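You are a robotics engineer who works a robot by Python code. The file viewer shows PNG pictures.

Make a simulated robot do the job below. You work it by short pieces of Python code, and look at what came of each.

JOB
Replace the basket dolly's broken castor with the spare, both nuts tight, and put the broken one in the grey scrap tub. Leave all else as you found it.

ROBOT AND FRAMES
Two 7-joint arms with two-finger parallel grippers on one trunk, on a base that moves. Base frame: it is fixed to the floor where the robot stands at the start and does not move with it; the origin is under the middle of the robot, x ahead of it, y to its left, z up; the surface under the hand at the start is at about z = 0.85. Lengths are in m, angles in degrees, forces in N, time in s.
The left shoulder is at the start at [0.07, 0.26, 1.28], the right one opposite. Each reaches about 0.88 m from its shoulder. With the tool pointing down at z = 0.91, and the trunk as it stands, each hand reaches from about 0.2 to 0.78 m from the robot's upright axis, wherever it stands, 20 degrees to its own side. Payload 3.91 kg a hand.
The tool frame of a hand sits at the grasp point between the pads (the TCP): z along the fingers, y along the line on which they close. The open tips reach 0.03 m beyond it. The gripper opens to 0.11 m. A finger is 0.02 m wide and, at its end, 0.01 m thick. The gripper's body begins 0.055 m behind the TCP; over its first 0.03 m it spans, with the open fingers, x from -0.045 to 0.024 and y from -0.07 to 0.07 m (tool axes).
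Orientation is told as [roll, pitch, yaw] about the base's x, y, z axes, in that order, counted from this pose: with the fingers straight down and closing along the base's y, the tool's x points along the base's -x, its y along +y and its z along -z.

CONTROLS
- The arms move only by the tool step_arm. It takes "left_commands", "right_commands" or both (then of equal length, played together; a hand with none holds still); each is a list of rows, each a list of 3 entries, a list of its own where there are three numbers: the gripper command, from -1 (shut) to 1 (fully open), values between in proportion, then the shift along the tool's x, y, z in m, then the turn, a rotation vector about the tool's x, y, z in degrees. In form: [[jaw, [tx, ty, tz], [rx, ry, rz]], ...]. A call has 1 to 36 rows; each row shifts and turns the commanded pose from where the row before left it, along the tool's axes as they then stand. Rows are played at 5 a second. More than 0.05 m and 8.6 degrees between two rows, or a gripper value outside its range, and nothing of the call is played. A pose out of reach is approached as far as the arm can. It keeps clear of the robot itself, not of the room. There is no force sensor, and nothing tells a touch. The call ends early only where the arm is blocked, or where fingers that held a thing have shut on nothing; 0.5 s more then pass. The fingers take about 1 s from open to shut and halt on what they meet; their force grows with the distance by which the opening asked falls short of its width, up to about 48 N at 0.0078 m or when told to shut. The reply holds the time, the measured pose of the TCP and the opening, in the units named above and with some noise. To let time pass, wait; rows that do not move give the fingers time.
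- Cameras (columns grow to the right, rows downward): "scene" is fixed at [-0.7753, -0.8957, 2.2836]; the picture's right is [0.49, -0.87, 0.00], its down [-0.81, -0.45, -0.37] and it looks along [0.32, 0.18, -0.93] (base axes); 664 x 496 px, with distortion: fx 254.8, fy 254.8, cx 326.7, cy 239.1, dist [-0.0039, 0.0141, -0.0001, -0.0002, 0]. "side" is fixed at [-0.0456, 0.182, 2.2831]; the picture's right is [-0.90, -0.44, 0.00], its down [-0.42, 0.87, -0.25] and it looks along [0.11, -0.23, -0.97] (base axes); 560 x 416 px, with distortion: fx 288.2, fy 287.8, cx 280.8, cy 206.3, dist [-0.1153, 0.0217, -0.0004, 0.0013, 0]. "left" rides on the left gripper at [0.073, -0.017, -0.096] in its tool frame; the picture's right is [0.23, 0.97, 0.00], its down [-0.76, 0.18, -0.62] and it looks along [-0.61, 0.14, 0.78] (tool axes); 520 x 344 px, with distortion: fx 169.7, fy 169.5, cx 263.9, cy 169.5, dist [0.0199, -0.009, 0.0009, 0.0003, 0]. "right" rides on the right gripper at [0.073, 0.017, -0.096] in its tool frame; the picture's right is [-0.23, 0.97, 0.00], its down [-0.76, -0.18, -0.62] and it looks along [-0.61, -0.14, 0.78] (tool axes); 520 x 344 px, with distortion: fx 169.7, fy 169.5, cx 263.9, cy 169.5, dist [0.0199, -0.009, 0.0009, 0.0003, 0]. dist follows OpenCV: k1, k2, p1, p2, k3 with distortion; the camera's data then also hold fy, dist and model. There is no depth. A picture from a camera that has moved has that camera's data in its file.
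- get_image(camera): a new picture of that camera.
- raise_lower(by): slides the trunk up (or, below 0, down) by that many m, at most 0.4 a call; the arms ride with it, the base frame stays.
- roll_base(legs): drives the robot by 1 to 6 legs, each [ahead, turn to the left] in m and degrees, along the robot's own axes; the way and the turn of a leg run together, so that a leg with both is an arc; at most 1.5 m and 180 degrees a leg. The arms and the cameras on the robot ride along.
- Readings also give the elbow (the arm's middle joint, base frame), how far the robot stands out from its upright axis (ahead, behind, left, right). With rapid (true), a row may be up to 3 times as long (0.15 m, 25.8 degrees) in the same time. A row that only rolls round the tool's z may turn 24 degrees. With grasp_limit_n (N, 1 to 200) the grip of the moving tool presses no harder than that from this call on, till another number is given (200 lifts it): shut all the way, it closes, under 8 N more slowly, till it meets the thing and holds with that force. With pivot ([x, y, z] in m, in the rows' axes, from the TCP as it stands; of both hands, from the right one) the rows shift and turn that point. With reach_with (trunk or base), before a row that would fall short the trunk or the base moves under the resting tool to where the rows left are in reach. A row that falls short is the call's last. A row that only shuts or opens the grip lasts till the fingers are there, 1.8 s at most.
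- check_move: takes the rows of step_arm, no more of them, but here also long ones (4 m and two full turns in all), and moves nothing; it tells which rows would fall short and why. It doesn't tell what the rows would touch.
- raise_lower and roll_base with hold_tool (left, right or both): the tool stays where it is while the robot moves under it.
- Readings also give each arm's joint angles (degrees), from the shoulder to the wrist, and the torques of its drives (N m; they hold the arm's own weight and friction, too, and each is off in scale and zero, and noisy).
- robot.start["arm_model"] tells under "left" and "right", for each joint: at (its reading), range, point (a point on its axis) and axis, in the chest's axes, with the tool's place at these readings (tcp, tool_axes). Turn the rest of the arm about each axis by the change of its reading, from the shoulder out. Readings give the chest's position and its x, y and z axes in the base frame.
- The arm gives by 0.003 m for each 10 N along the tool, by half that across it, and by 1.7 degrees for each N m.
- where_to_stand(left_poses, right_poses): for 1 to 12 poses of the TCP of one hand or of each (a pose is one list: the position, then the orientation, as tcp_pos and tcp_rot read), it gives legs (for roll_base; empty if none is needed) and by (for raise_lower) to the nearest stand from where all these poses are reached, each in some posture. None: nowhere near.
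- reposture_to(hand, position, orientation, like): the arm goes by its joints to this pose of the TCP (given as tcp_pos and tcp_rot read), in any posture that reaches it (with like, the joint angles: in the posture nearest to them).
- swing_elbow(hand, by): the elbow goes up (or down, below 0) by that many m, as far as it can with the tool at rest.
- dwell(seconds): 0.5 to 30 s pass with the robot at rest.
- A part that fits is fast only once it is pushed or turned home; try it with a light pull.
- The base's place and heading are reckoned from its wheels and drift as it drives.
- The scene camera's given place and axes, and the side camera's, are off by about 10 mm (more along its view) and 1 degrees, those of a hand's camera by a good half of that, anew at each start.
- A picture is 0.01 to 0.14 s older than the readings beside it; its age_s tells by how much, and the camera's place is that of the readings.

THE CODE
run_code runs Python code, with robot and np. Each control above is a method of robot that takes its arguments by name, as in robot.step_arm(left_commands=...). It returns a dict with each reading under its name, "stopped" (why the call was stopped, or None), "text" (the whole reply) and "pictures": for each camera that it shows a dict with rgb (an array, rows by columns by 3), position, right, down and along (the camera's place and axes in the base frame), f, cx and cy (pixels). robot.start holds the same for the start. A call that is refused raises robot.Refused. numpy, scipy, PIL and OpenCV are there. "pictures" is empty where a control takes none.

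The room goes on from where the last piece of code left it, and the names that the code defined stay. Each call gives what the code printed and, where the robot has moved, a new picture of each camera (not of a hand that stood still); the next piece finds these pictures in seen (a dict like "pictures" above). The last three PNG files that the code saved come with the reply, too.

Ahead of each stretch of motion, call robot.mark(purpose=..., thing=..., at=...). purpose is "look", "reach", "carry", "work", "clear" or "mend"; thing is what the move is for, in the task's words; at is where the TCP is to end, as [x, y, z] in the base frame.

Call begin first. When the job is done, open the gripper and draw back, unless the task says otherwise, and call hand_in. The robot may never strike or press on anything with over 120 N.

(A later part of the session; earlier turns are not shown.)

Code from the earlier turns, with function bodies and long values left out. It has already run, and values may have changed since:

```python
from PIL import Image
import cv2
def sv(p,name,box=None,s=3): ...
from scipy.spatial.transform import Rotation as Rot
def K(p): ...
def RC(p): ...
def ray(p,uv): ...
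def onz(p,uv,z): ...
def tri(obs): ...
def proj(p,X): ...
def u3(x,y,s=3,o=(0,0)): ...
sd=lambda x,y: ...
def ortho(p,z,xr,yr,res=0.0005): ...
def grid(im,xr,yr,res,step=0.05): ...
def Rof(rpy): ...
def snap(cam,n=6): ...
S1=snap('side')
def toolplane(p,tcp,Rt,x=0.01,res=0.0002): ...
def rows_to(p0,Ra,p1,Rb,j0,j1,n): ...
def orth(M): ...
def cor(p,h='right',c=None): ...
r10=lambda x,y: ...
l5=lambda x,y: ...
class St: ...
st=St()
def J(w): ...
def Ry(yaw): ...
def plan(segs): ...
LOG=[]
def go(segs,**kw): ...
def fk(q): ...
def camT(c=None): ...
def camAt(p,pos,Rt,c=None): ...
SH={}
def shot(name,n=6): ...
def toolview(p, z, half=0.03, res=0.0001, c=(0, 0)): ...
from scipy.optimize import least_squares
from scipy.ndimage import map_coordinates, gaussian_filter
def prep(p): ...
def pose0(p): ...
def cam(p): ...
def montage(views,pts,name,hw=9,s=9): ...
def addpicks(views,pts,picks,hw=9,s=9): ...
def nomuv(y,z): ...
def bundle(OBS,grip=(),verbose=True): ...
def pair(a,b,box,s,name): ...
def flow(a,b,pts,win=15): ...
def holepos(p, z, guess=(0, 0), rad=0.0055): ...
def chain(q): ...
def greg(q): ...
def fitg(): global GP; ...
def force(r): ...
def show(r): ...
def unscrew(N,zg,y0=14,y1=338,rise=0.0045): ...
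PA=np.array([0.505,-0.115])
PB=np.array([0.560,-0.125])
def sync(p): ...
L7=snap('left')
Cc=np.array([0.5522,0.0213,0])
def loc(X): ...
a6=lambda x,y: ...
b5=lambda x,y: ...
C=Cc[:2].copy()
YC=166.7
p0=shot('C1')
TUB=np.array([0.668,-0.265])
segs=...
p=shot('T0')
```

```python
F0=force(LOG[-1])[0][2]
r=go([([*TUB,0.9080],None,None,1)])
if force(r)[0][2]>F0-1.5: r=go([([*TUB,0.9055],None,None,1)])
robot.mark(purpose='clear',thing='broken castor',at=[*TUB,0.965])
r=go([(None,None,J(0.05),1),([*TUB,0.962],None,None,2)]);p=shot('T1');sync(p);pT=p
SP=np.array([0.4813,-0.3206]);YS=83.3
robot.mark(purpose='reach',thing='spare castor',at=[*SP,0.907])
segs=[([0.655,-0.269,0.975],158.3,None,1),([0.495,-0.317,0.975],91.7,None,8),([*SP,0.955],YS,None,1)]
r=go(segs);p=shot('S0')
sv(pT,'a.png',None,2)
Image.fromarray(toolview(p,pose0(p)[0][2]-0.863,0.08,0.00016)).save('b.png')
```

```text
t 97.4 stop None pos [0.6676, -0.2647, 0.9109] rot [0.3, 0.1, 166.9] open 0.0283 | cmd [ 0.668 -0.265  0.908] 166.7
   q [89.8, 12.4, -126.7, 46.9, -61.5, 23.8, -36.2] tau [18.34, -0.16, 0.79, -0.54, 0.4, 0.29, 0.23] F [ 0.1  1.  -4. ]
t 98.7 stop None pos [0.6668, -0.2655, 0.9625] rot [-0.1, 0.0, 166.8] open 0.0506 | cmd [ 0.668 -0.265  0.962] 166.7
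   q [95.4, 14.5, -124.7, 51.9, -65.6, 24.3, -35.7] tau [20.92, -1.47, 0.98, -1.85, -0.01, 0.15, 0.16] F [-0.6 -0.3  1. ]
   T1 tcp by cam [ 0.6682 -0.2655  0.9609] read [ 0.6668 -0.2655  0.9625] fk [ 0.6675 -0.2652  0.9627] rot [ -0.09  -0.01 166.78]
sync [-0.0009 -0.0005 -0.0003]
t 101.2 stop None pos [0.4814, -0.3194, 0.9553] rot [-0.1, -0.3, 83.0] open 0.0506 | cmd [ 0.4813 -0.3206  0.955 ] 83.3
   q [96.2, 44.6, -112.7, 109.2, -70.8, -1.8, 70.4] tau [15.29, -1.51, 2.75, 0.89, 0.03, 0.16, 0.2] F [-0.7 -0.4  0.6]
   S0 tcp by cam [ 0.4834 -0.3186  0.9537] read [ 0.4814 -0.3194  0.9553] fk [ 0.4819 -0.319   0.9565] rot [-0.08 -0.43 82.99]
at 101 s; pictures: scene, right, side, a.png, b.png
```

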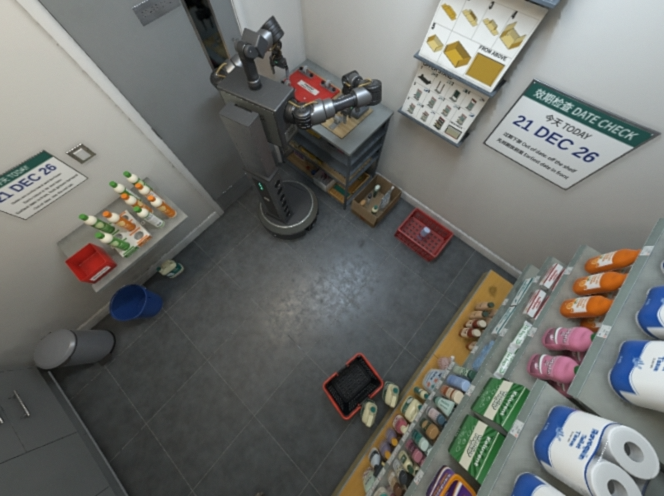

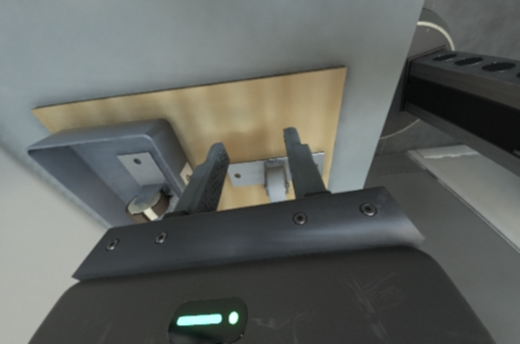

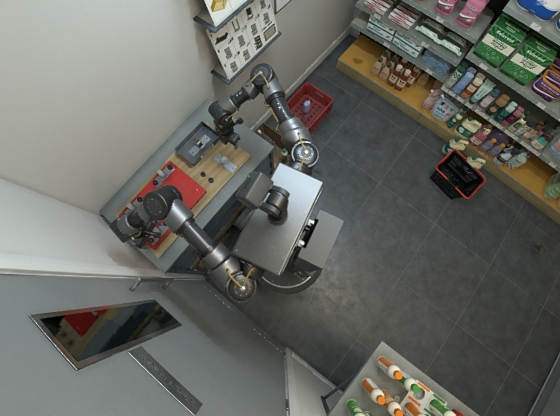

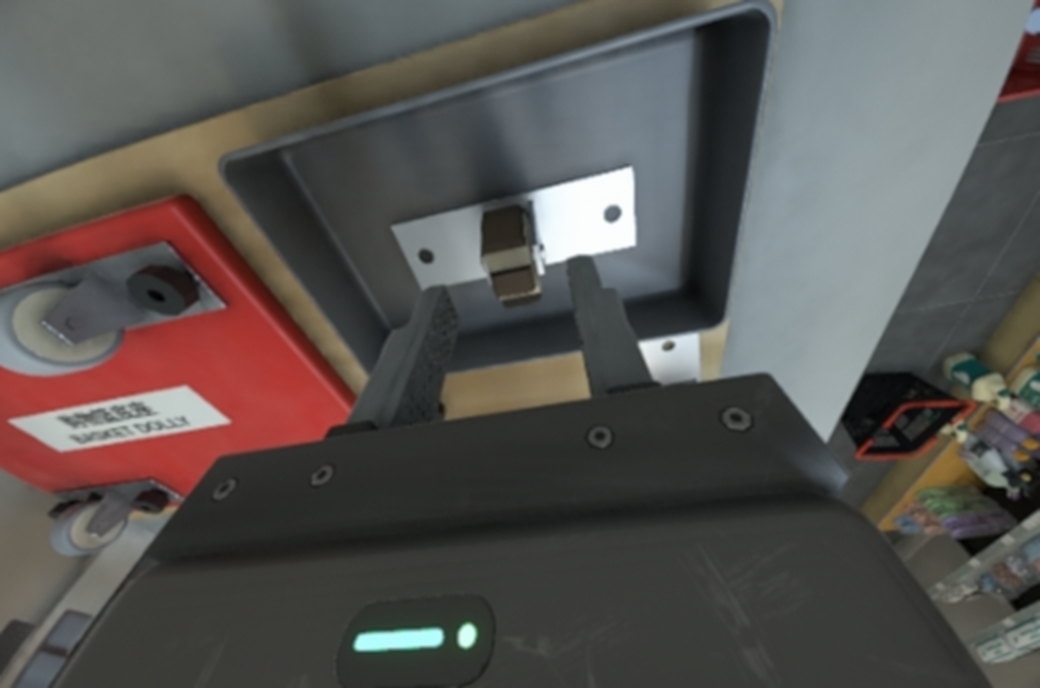

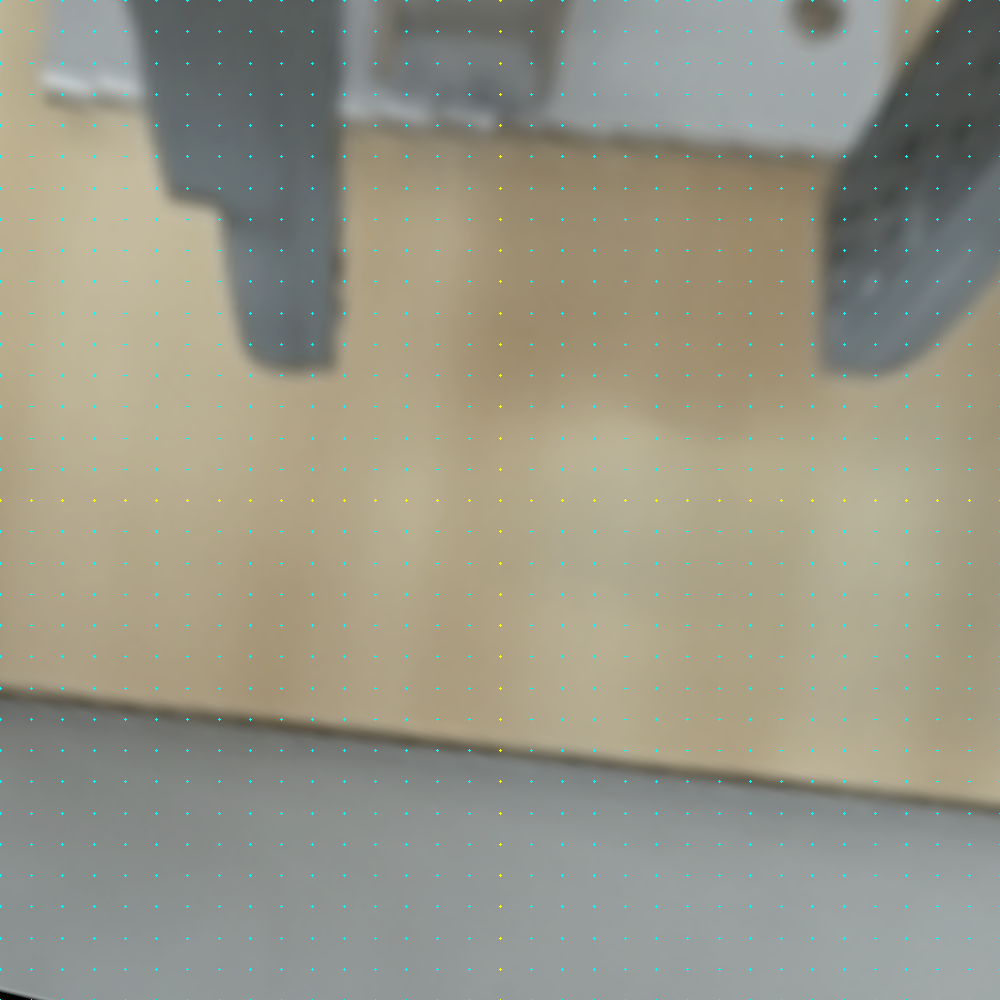

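```python
S3=snap('side');p=shot('S0b');L8=snap('left')
xr,yr=(0.35,0.85),(-0.45,0.1)
Image.fromarray(np.hstack([grid(ortho(S1,0.863,xr,yr,0.0007),xr,yr,0.0007),grid(ortho(S3,0.863,xr,yr,0.0007),xr,yr,0.0007)])).save('a.png')
xr,yr=(0.39,0.57),(-0.33,-0.17)
Image.fromarray(grid(ortho(cam(p),0.863,xr,yr,0.00018),xr,yr,0.00018,0.01)).save('b.png')
sv(p,'c.png',(200,120,350,220),8)
print(flow(SH['S0'],p,[(237,176),(276,180),(323,153)],11))
print(flow(L7,L8,[(84,50),(196,105),(278,142),(338,93)],11))
print(onz(cam(SH['T1']),u3(668,346,2),0.863))
```

```text
S0b tcp by cam [ 0.4834 -0.3186  0.9537] read [ 0.4814 -0.3194  0.9553] fk [ 0.4819 -0.319   0.9565] rot [-0.08 -0.43 82.99]
[[-0.01 -0.01]
 [-0.26 -0.69]
 [-0.37  0.08]]
[[ 15.11 -38.37]
 [  0.26   0.04]
 [  0.19   0.05]
 [  0.06   0.05]]
[ 0.5379 -0.3262  0.863 ]
at 101 s; pictures: a.png, b.png, c.png
```

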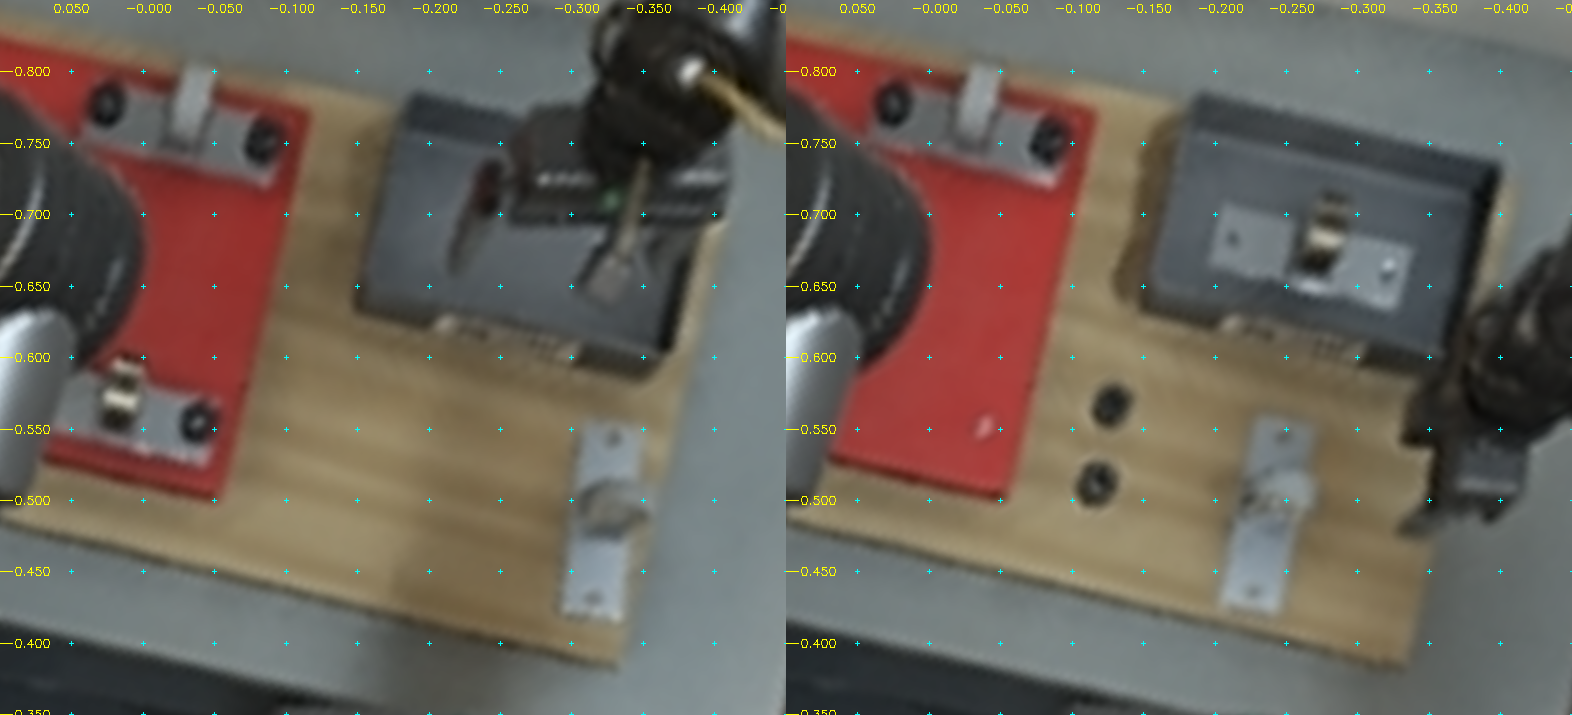

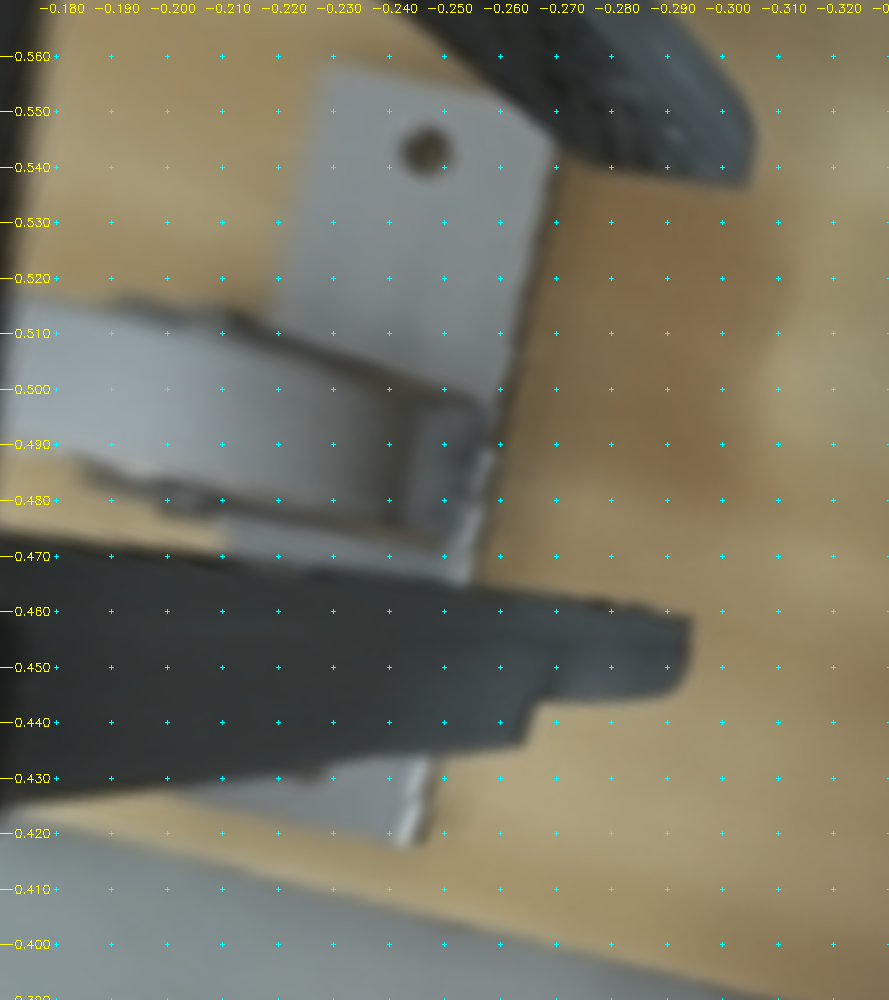

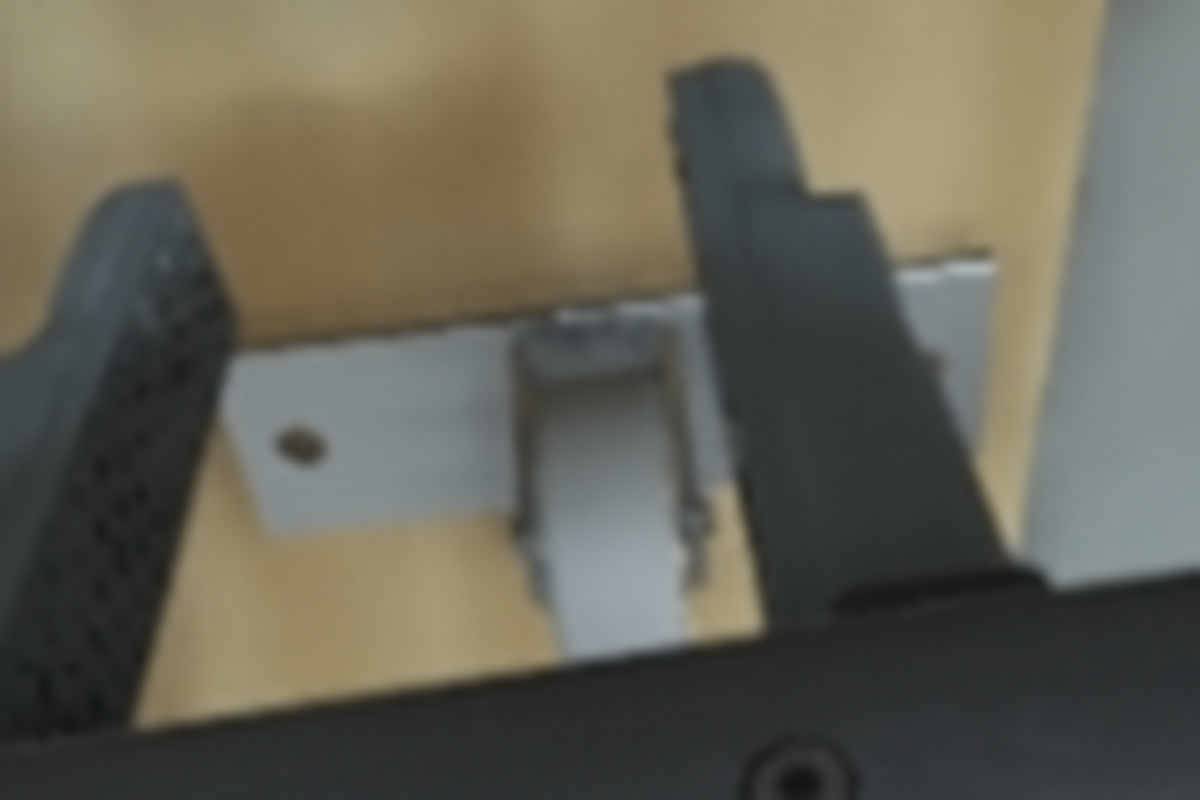

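```python
sync(p)
SP=np.array([0.4878,-0.2356]);YS=78.7
robot.mark(purpose='reach',thing='spare castor',at=[*SP,0.907])
r=go([([0.487,-0.245,0.958],YS,None,3),([*SP,0.948],None,None,1)]);p=shot('S1')
Image.fromarray(toolview(p,pose0(p)[0][2]-0.863,0.08,0.00016)).save('b.png')
z=pose0(p)[0][2]-0.863
print(holepos(p,z,(0,0.056),0.0062),holepos(p,z,(0,-0.056),0.0062))
```

```text
sync [ 0.0007  0.0016 -0.0005]
t 102.4 stop None pos [0.4869, -0.2365, 0.9491] rot [0.2, 0.2, 78.7] open 0.0506 | cmd [ 0.4878 -0.2356  0.948 ] 78.7
   q [94.4, 32.5, -111.1, 107.9, -71.1, -2.0, 85.7] tau [16.38, -0.86, 2.85, 0.68, 0.14, 0.06, 0.19] F [ 0.1 -0.1 -0.4]
   S1 tcp by cam [ 0.4893 -0.2352  0.9483] read [ 0.4869 -0.2365  0.9491] fk [ 0.4875 -0.2348  0.9507] rot [ 0.12  0.22 78.67]
(array([0.0003, 0.0565]), np.float64(0.009330815616493043)) (array([ 0.0005, -0.0558]), np.float64(0.009431927003038448))
at 102 s; pictures: scene, right, side, b.png
```

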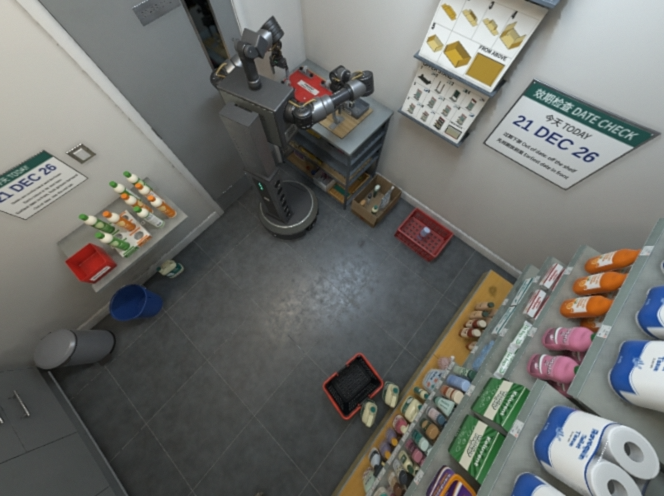

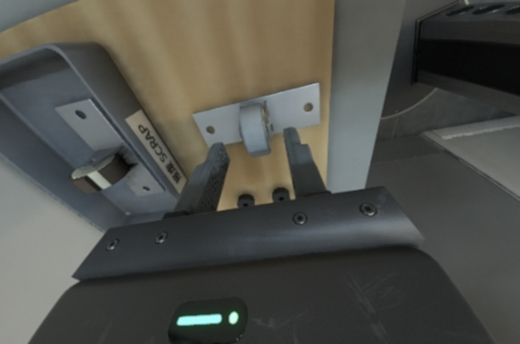

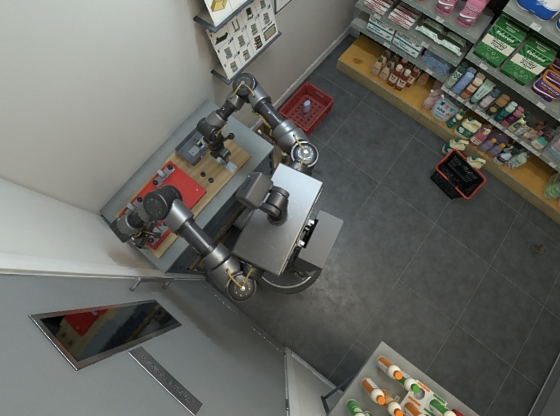

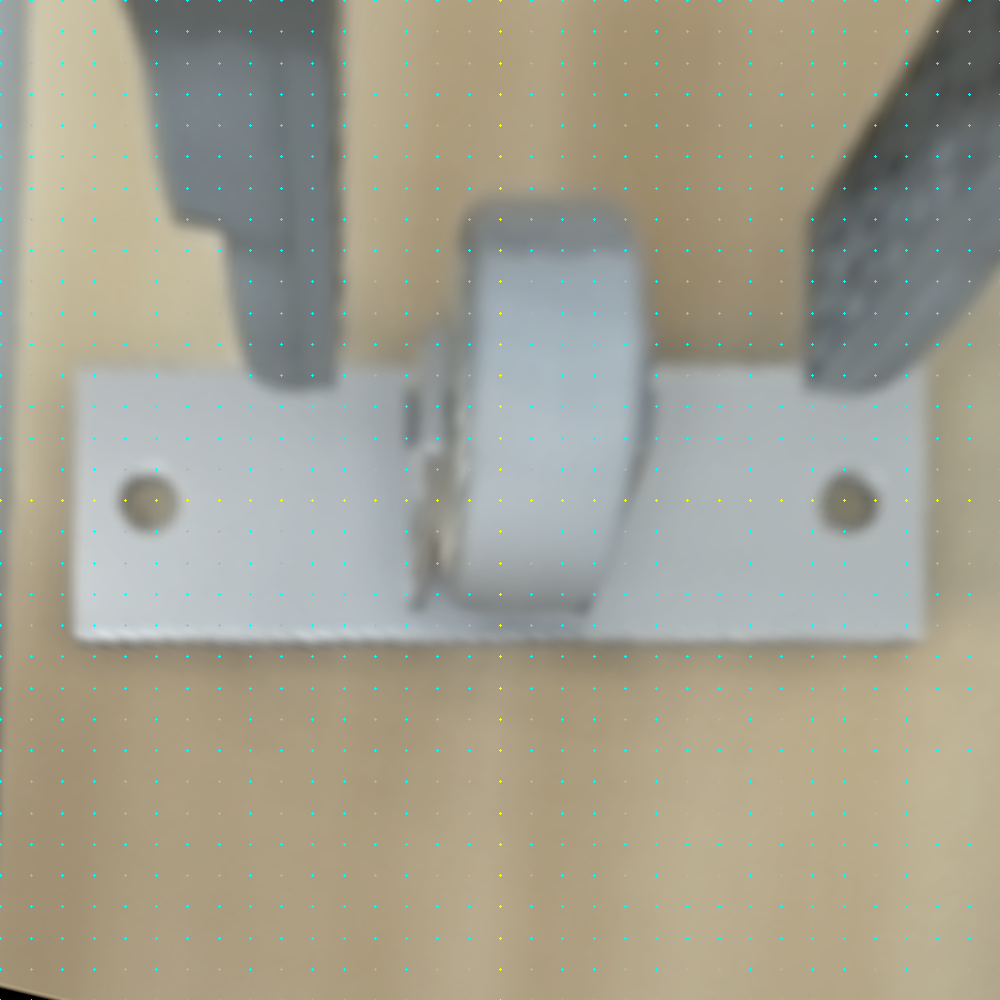

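```python
r=go([([*SP,0.9062],None,J(0.044),3),(None,None,-1,1)]);p=shot('S2')
hs=lambda p:(holepos(p,0.0435,(0,0.056),0.0062),holepos(p,0.0435,(0,-0.056),0.0062))
h=hs(p);print(h,hs(SH['C2']))
assert abs(r['right_opening']-0.0283)<0.002 and abs(h[0][0][0])<0.003 and abs(h[1][0][0])<0.003
robot.mark(purpose='carry',thing='spare castor, onto the studs',at=[*C,0.925])
r=go([([*SP,0.925],None,None,1),([0.490,-0.227,0.95],YS+8,None,1),([0.549,0.008,0.96],YC-4,None,9),([*C,0.952],YC,None,1),([*C,0.9395],None,None,2)]);p=shot('S3')
print(hs(p))
Image.fromarray(np.vstack([toolview(SH['C1'],0.0435,0.08,0.00013)[300:900],toolview(p,0.0435,0.08,0.00013)[300:900]])).save('b.png')
L9=snap('left');pair(L7,L9,(0,0,150,85),7,'a.png')
```

```text
t 104.1 stop None pos [0.4878, -0.2363, 0.907] rot [-0.1, -0.2, 78.6] open 0.0286 | cmd [ 0.4878 -0.2356  0.9062] 78.7
   q [89.3, 32.1, -112.2, 104.5, -68.0, -6.1, 82.7] tau [17.03, -1.71, 2.96, 1.0, -0.2, 0.13, 0.18] F [-0.7 -0.9  2.2]
   S2 tcp by cam [ 0.4881 -0.236   0.9056] read [ 0.4878 -0.2363  0.907 ] fk [ 0.4875 -0.2361  0.9083] rot [ 0.01 -0.1  78.55]
((array([-0.0004,  0.0559]), np.float64(0.009529962052703)), (array([-0.0003, -0.0564]), np.float64(0.009277445403994411))) ((array([-0.0014,  0.0555]), np.float64(0.009508561409153538)), (array([-0.0011, -0.0563]), np.float64(0.008929180269840893)))
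t 107.4 stop None pos [0.5527, 0.0209, 0.9408] rot [0.0, -0.1, 166.3] open 0.0286 | cmd [0.5522 0.0213 0.9395] 166.7
   q [94.9, -9.7, -119.7, 67.8, -63.1, 15.7, 3.7] tau [20.16, 0.06, 2.26, -1.11, -0.01, 0.14, 0.23] F [-0.2 -0.6  2.6]
   S3 tcp by cam [0.5531 0.0204 0.9389] read [0.5527 0.0209 0.9408] fk [0.5518 0.0199 0.9386] rot [  0.03   0.04 166.34]
((array([-0.0014,  0.0564]), np.float64(0.008174326351920466)), (array([-0.0002, -0.0561]), np.float64(0.008410021207466619)))
at 107 s; pictures: scene, right, side, b.png, a.png
```

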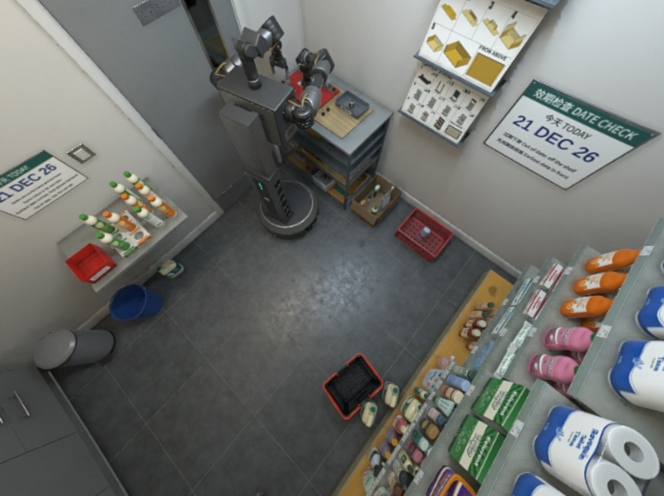

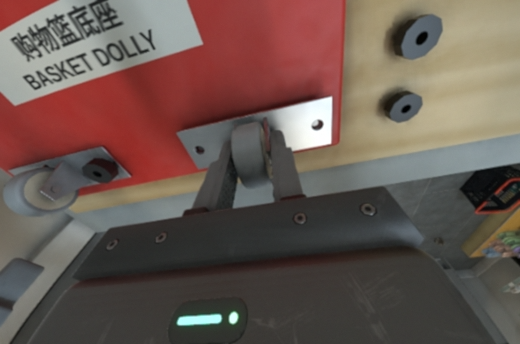

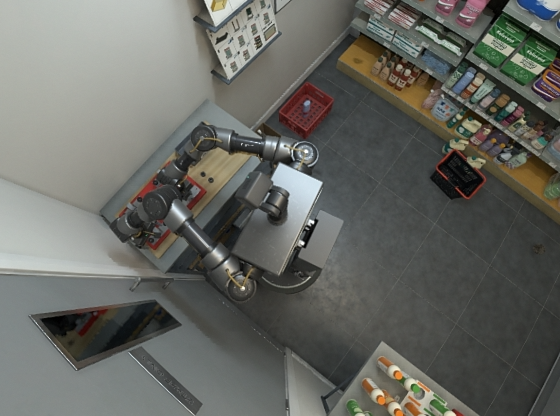

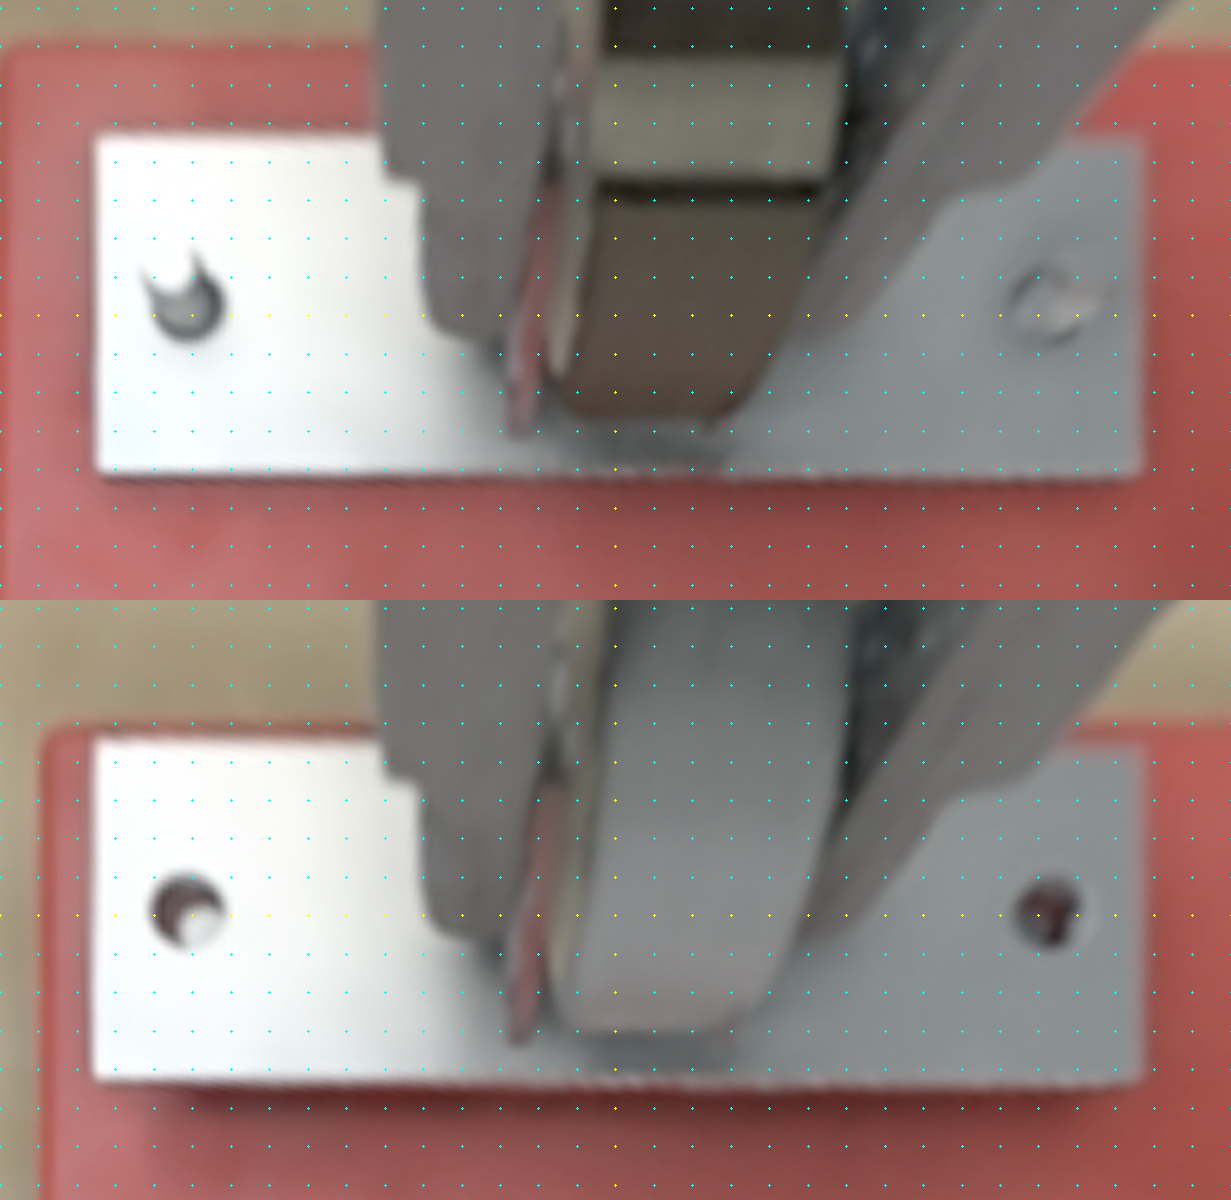

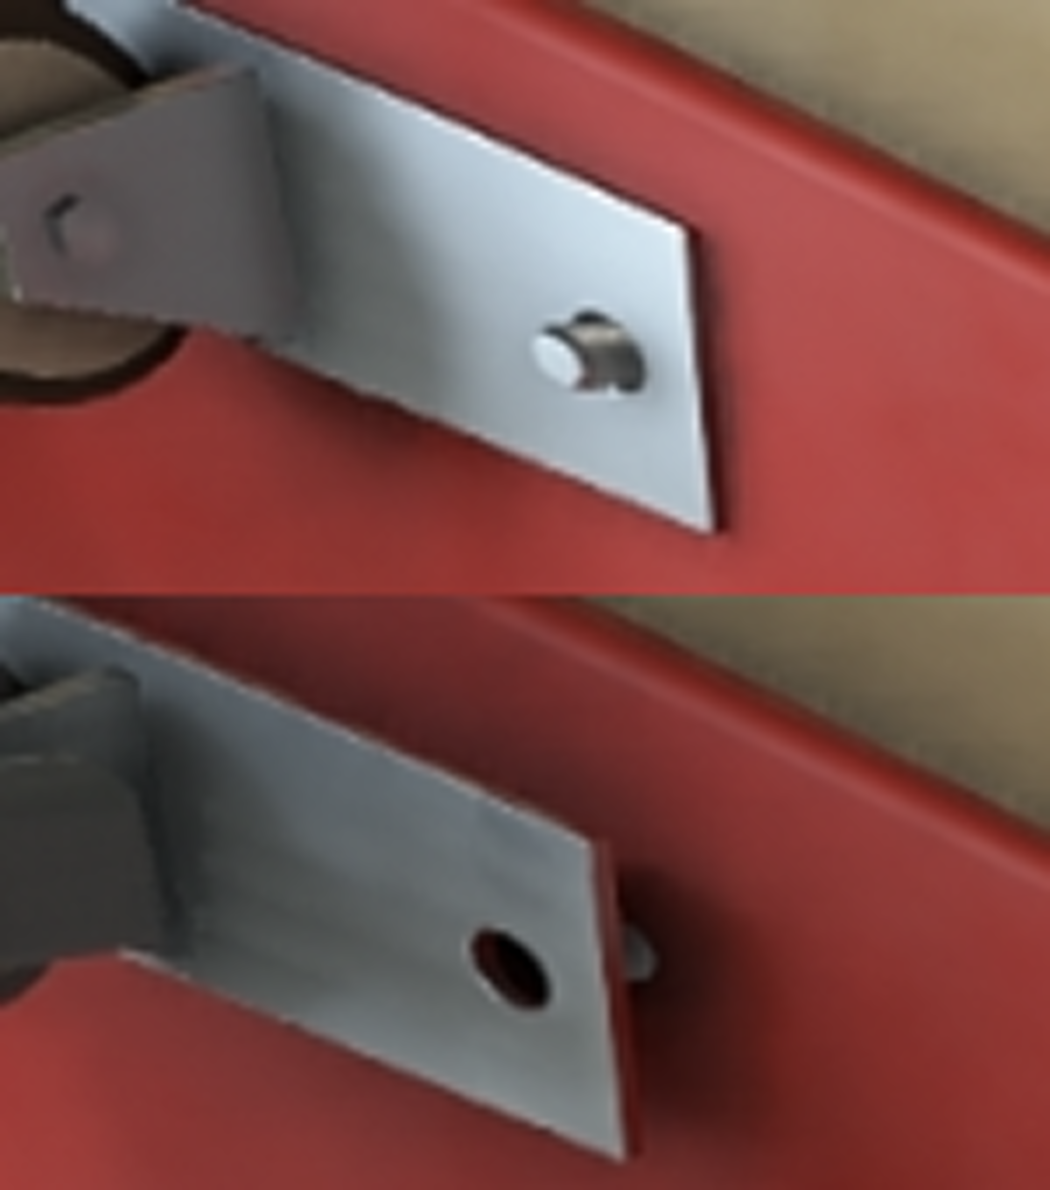

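```python
def patch(c,X,half,res):
    xs=np.arange(-half,half+1e-9,res);Y,Xx=np.meshgrid(xs+X[1],xs+X[0])
    uv=proj(c,np.stack([Xx.ravel(),Y.ravel(),np.full(Xx.size,X[2])],1)).reshape(Xx.shape+(2,)).astype(np.float32)
    return cv2.remap(c['rgb'].astype(np.float32),uv[...,0],uv[...,1],cv2.INTER_CUBIC)
def match(c0,c1,X,half=0.008,srch=0.006,res=0.0002):
    a=patch(c0,X,half,res);b=patch(c1,X,half+srch,res);m=cv2.matchTemplate(b,a,cv2.TM_CCOEFF_NORMED)
    i,j=np.unravel_index(m.argmax(),m.shape);d=np.array([i,j],float)
    if 0<i<m.shape[0]-1 and 0<j<m.shape[1]-1:
        d+=[0.5*(m[i-1,j]-m[i+1,j])/(m[i-1,j]-2*m[i,j]+m[i+1,j]),0.5*(m[i,j-1]-m[i,j+1])/(m[i,j-1]-2*m[i,j]+m[i,j+1])]
    return proj(c1,X+[*(d*res-srch),0])[0],m.max()
def register(ref,p,feats,refpose=None):
    rp=refpose or pose0(ref);c0=camAt(ref,*rp);t,Rm=pose0(p);Xs=[onz(c0,uv,z) for uv,z in feats];x=np.zeros(6)
    mk=lambda x:(t+x[:3],Rot.from_rotvec(x[3:]).as_matrix()@Rm)
    for it in range(2):
        c1=camAt(p,*mk(x));ms=[match(c0,c1,X) for X in Xs]
        f=lambda x:np.r_[np.concatenate([(proj(camAt(p,*mk(x)),X)[0]-m[0])/0.2*(m[1]>0.75) for X,m in zip(Xs,ms)]),x[:3]/0.005,x[3:]/np.radians(0.15)]
        s=least_squares(f,x,x_scale=0.001,loss='soft_l1');x=s.x
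    print('  scores',[round(float(m[1]),2) for m in ms],'res px',(s.fun[:-6]*0.2).round(2))
    return mk(x)
FC=[((198,43),0.8775),((135,42),0.8775),((80,58),0.8775),((20,82),0.8775),((90,15),0.8775),((440,41),0.8755),((418,116),0.8755),((86,183),0.897),((344,151),0.876)]
t,Rm=register(SH['C1'],SH['S3'],FC);t0,Rm0=pose0(SH['C1'])
stud=[t0+Rm0@[-0.0014,0.0555,0.0435],t0+Rm0@[-0.0011,-0.0563,0.0435]]
hol=[t+Rm@[-0.0004,0.0559,0.0435],t+Rm@[-0.0003,-0.0564,0.0435]]
print(t,t0,stud,hol,[s-h for s,h in zip(stud,hol)])
```

```text
scores [1.0, 1.0, 1.0, 1.0, 0.89, 1.0, 1.0, 1.0, 0.74] res px [ 0.01 -0.05 -0.01  0.01 -0.    0.   -0.    0.    0.03  0.07  0.05 -0.02
 -0.06  0.   -0.05 -0.02 -0.    0.  ]
[0.5525 0.02   0.9408] [0.5526 0.0212 0.9252] [array([ 0.5387, -0.0327,  0.8819]), array([0.5644, 0.0761, 0.8815])] [array([ 0.5389, -0.0343,  0.8974]), array([0.5655, 0.0748, 0.8973])] [array([-0.0002,  0.0016, -0.0155]), array([-0.0012,  0.0013, -0.0159])]
at 107 s; pictures: none, as the robot has not moved
```

```python
F0=force(LOG[-1])[0]
q=st.p+[-0.0007,0.0015,0]
r=go([(q+[0,0,-0.002],YC+0.5,None,2),(q+[0,0,-0.017],None,None,5)]);p=shot('S4')
t,Rm=register(SH['C1'],p,FC);print(t-t0)
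Image.fromarray(np.vstack([toolview(SH['C1'],0.0435,0.08,0.00013)[300:900],toolview(p,0.0435,0.08,0.00013)[300:900]])).save('b.png')
L9=snap('left');pair(L7,L9,(0,0,150,85),7,'a.png')
```

```text
t 109.1 stop None pos [0.5511, 0.022, 0.9241] rot [0.1, -0.2, 166.8] open 0.0286 | cmd [0.5515 0.0228 0.9225] 167.2
   q [93.1, -10.4, -120.7, 66.1, -62.2, 15.1, 2.7] tau [18.06, -0.29, 1.53, -0.5, 0.27, -0.16, 0.28] F [ 1.1  0.2 -2.7]
   S4 tcp by cam [0.5526 0.0208 0.9244] read [0.5511 0.022  0.9241] fk [0.5515 0.0212 0.9224] rot [  0.11  -0.16 166.74]
  scores [1.0, 1.0, 1.0, 1.0, 0.93, 1.0, 1.0, 1.0, 0.98] res px [-0.    0.04 -0.02  0.06  0.01  0.05  0.01  0.04 -0.01 -0.23 -0.01 -0.
 -0.11  0.01  0.02 -0.01  0.24 -0.01]
[-0.0009  0.     -0.0005]
at 109 s; pictures: scene, right, side, b.png, a.png
```

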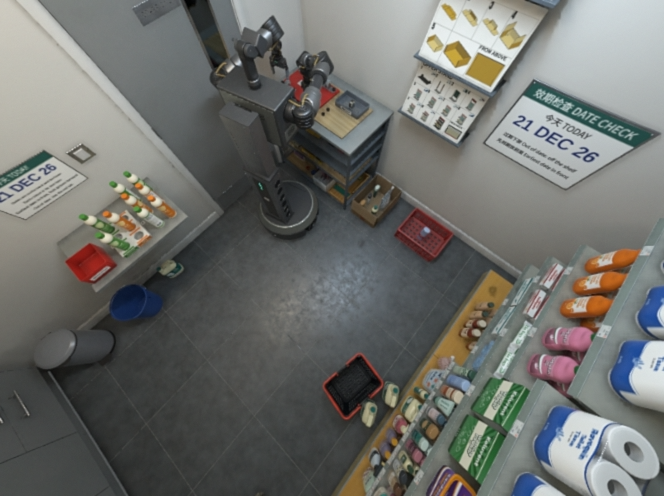

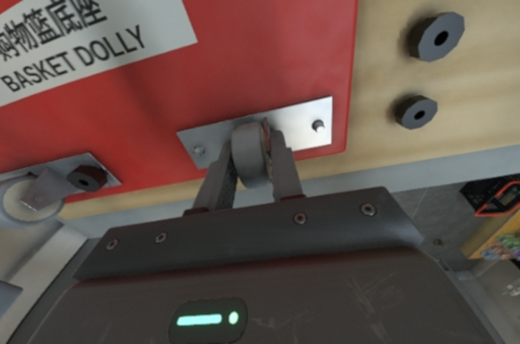

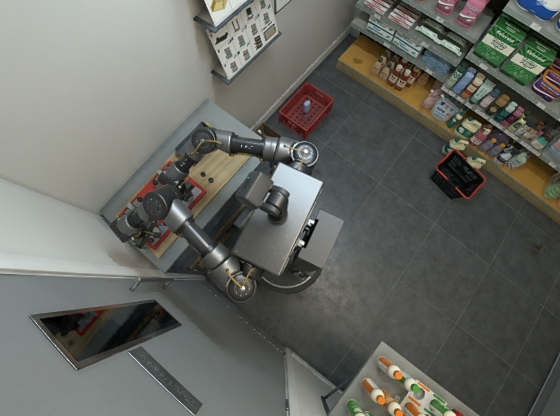

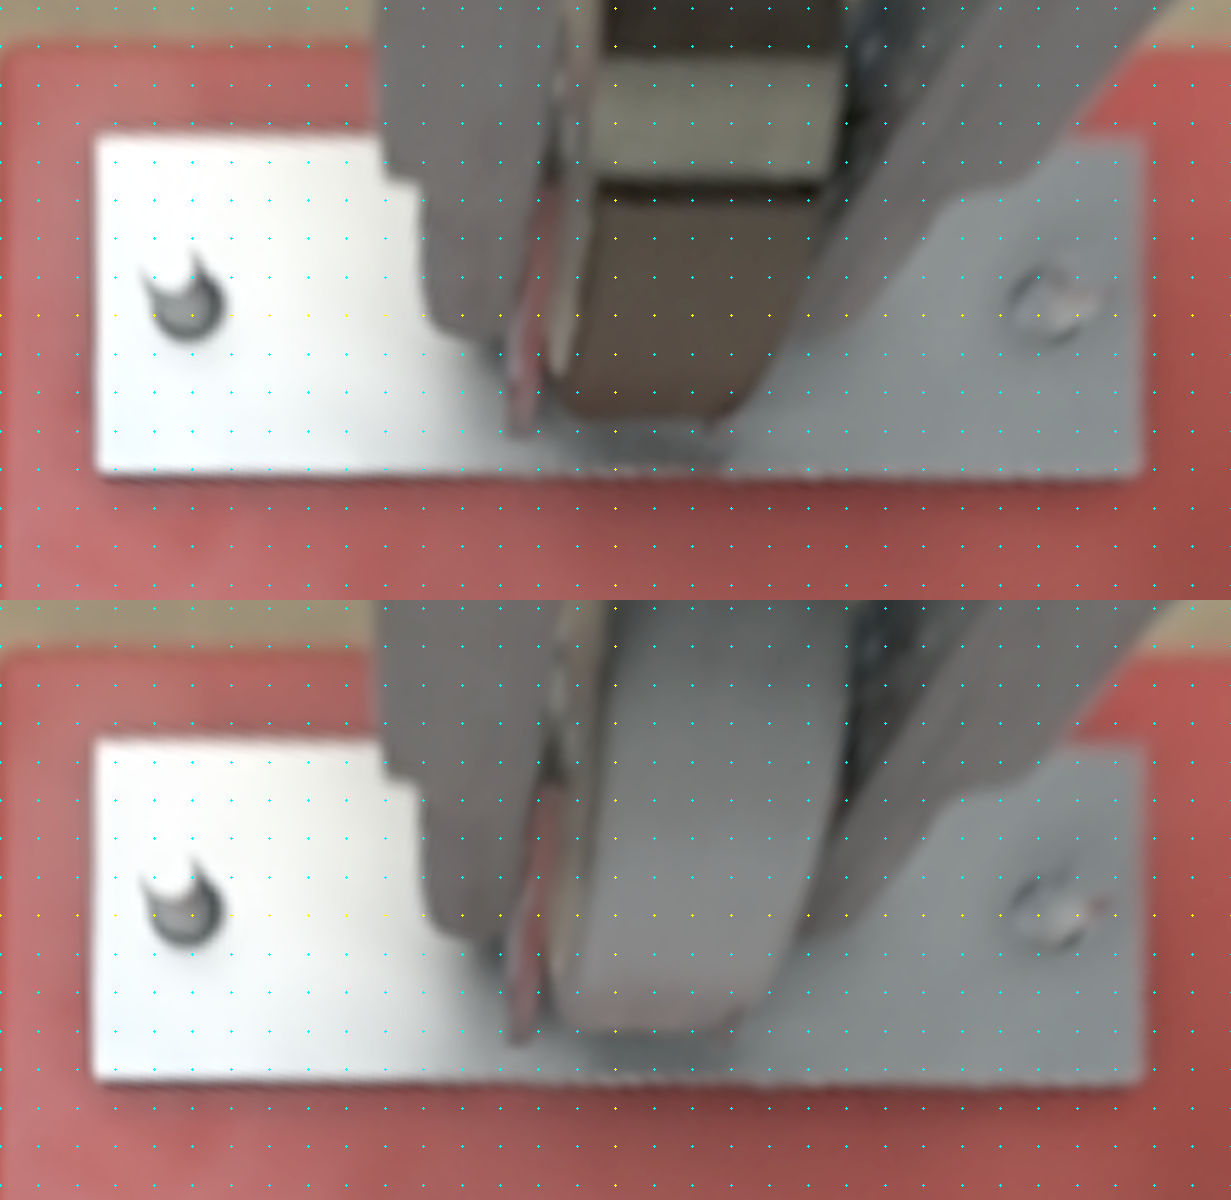

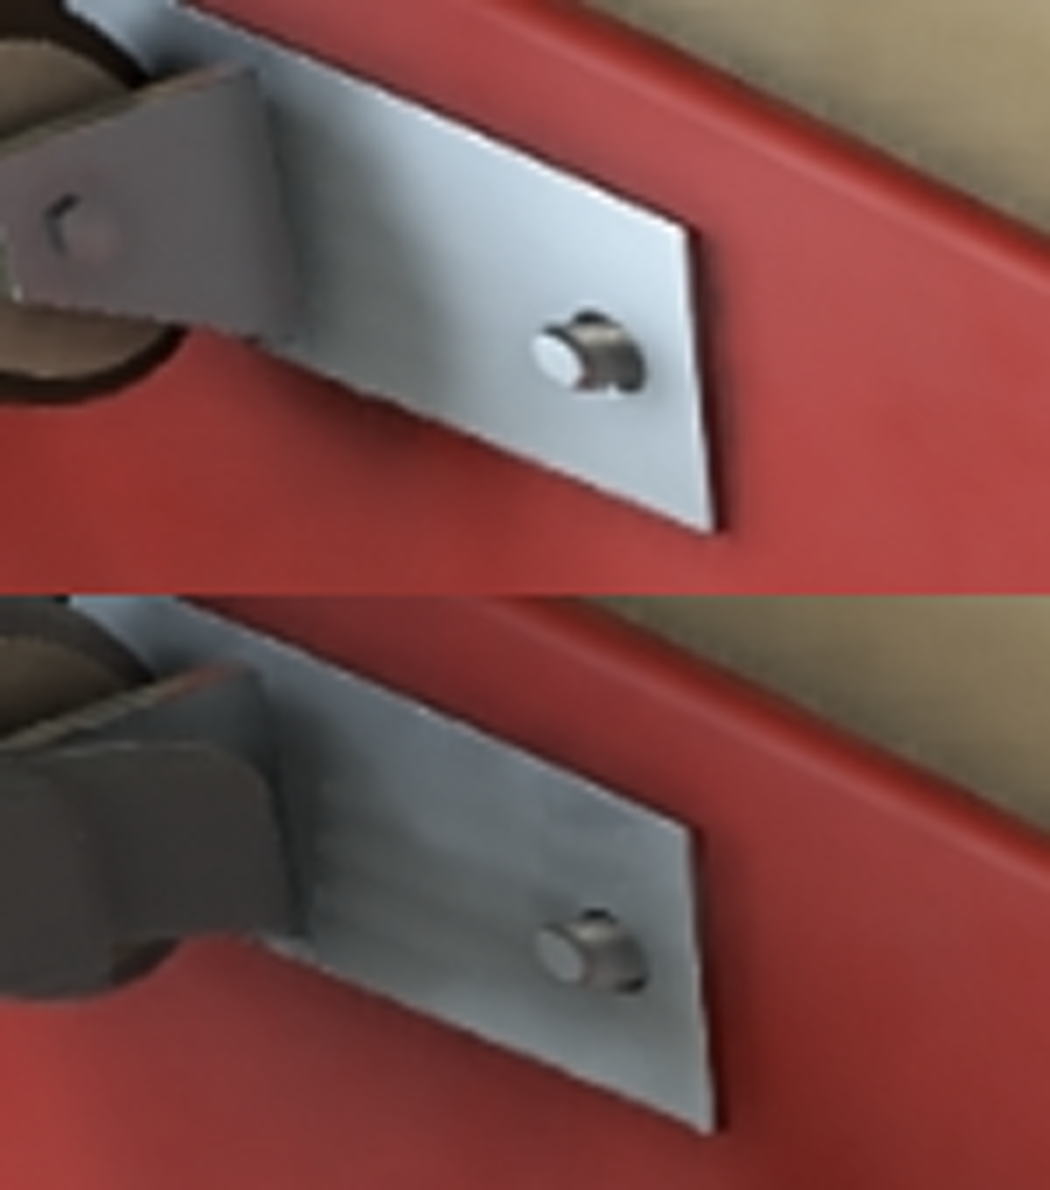

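```python
robot.mark(purpose='clear',thing='spare castor',at=[*C,0.975])
r=go([(None,None,J(0.046),1),([*st.p[:2],0.975],None,None,2)]);p=shot('S5');sync(p)
def nutpose(p,guess,z=0.8755):
    t,Rm=pose0(p);g=(np.array([*guess,z])-t)@Rm;h,d=holepos(p,g[2],g[:2]);X=t+Rm@[*h,g[2]]
    c=cam(p);th=np.radians(np.arange(0,360,2.));rs=np.arange(0.011,0.016,0.0001)
    away=X[:2]-c['position'][:2];a0=np.arctan2(away[1],away[0]);th=a0+np.radians(np.arange(-72,72,2.))
    pts=X+np.stack([np.outer(np.cos(th),rs),np.outer(np.sin(th),rs),np.zeros((len(th),len(rs)))],-1)
    uv=proj(c,pts.reshape(-1,3));v=map_coordinates(p['rgb'][...,0].astype(float),[uv[:,1],uv[:,0]],order=3).reshape(len(th),-1)
    gr=np.abs(np.diff(v,axis=1))**3;re=(gr*rs[1:]).sum(1)/gr.sum(1);re=re-np.polyval(np.polyfit(th-a0,re,2),th-a0)
    vert=np.degrees(np.angle((re*np.exp(10j*th)).sum()))/10
    return X,round(d,4),'grip yaw mod 36',round((vert+18-90)%36,1)
print(nutpose(p,PA),nutpose(p,PB),nutpose(SH['S4'],PA),nutpose(SH['S4'],PB),nutpose(SH['PA2'],PA),nutpose(SH['PB2'],PB))
NA=nutpose(p,PA)[0][:2];assert np.linalg.norm(NA-PA)<0.004
robot.mark(purpose='reach',thing='first nut',at=[*NA,0.8915])
r=go([([0.545,0.0,0.985],185,J(0.042),1),([0.52,-0.07,0.975],250,None,3),([*NA,0.945],295,None,2),([*NA,0.922],None,None,2)],rapid=True);p=shot('NA0')
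print(nutpose(p,NA));z=pose0(p)[0][2]-0.8755;print(holepos(p,z))
Image.fromarray(toolview(p,z)).save('a.png')
```

```text
t 110.5 stop None pos [0.5532, 0.023, 0.9759] rot [0.0, -0.1, 167.2] open 0.0454 | cmd [0.5515 0.0228 0.975 ] 167.2
   q [98.3, -9.1, -117.3, 69.8, -65.5, 17.4, 3.5] tau [18.08, -0.15, 1.88, -1.1, -0.06, 0.17, 0.19] F [-0.4 -0.6 -1.1]
   S5 tcp by cam [0.5521 0.0234 0.9741] read [0.5532 0.023  0.9759] fk [0.5514 0.0223 0.9727] rot [ -0.03  -0.18 167.37]
sync [0.0007 0.0004 0.    ]
(array([ 0.5054, -0.1138,  0.8755]), np.float64(0.0073), 'grip yaw mod 36', np.float64(7.0)) (array([ 0.5598, -0.124 ,  0.8755]), np.float64(0.0077), 'grip yaw mod 36', np.float64(10.5)) (array([ 0.5044, -0.1146,  0.8755]), np.float64(0.0076), 'grip yaw mod 36', np.float64(7.2)) (array([ 0.5588, -0.1248,  0.8755]), np.float64(0.0079), 'grip yaw mod 36', np.float64(10.9)) (array([ 0.5063, -0.1152,  0.8755]), np.float64(0.0077), 'grip yaw mod 36', np.float64(7.2)) (array([ 0.5598, -0.1247,  0.8755]), np.float64(0.0076), 'grip yaw mod 36', np.float64(11.1))
t 112.9 stop None pos [0.5053, -0.1147, 0.923] rot [0.2, 0.0, -65.1] open 0.0416 | cmd [ 0.5054 -0.1138  0.922 ] 295
   q [99.9, 9.4, -127.6, 98.1, -53.1, 4.8, -118.0] tau [18.2, -0.24, 2.07, 0.45, 0.04, 0.09, 0.24] F [-0.3 -0.5 -0.1]
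   NA0 tcp by cam [ 0.5061 -0.115   0.9211] read [ 0.5053 -0.1147  0.923 ] fk [ 0.5044 -0.1142  0.9233] rot [  0.23   0.04 -65.05]
(array([ 0.5058, -0.1152,  0.8755]), np.float64(0.008), 'grip yaw mod 36', np.float64(5.8))
(array([-0.0004, -0.0002]), np.float64(0.007957273563204902))
at 113 s; pictures: scene, right, side, a.png
```

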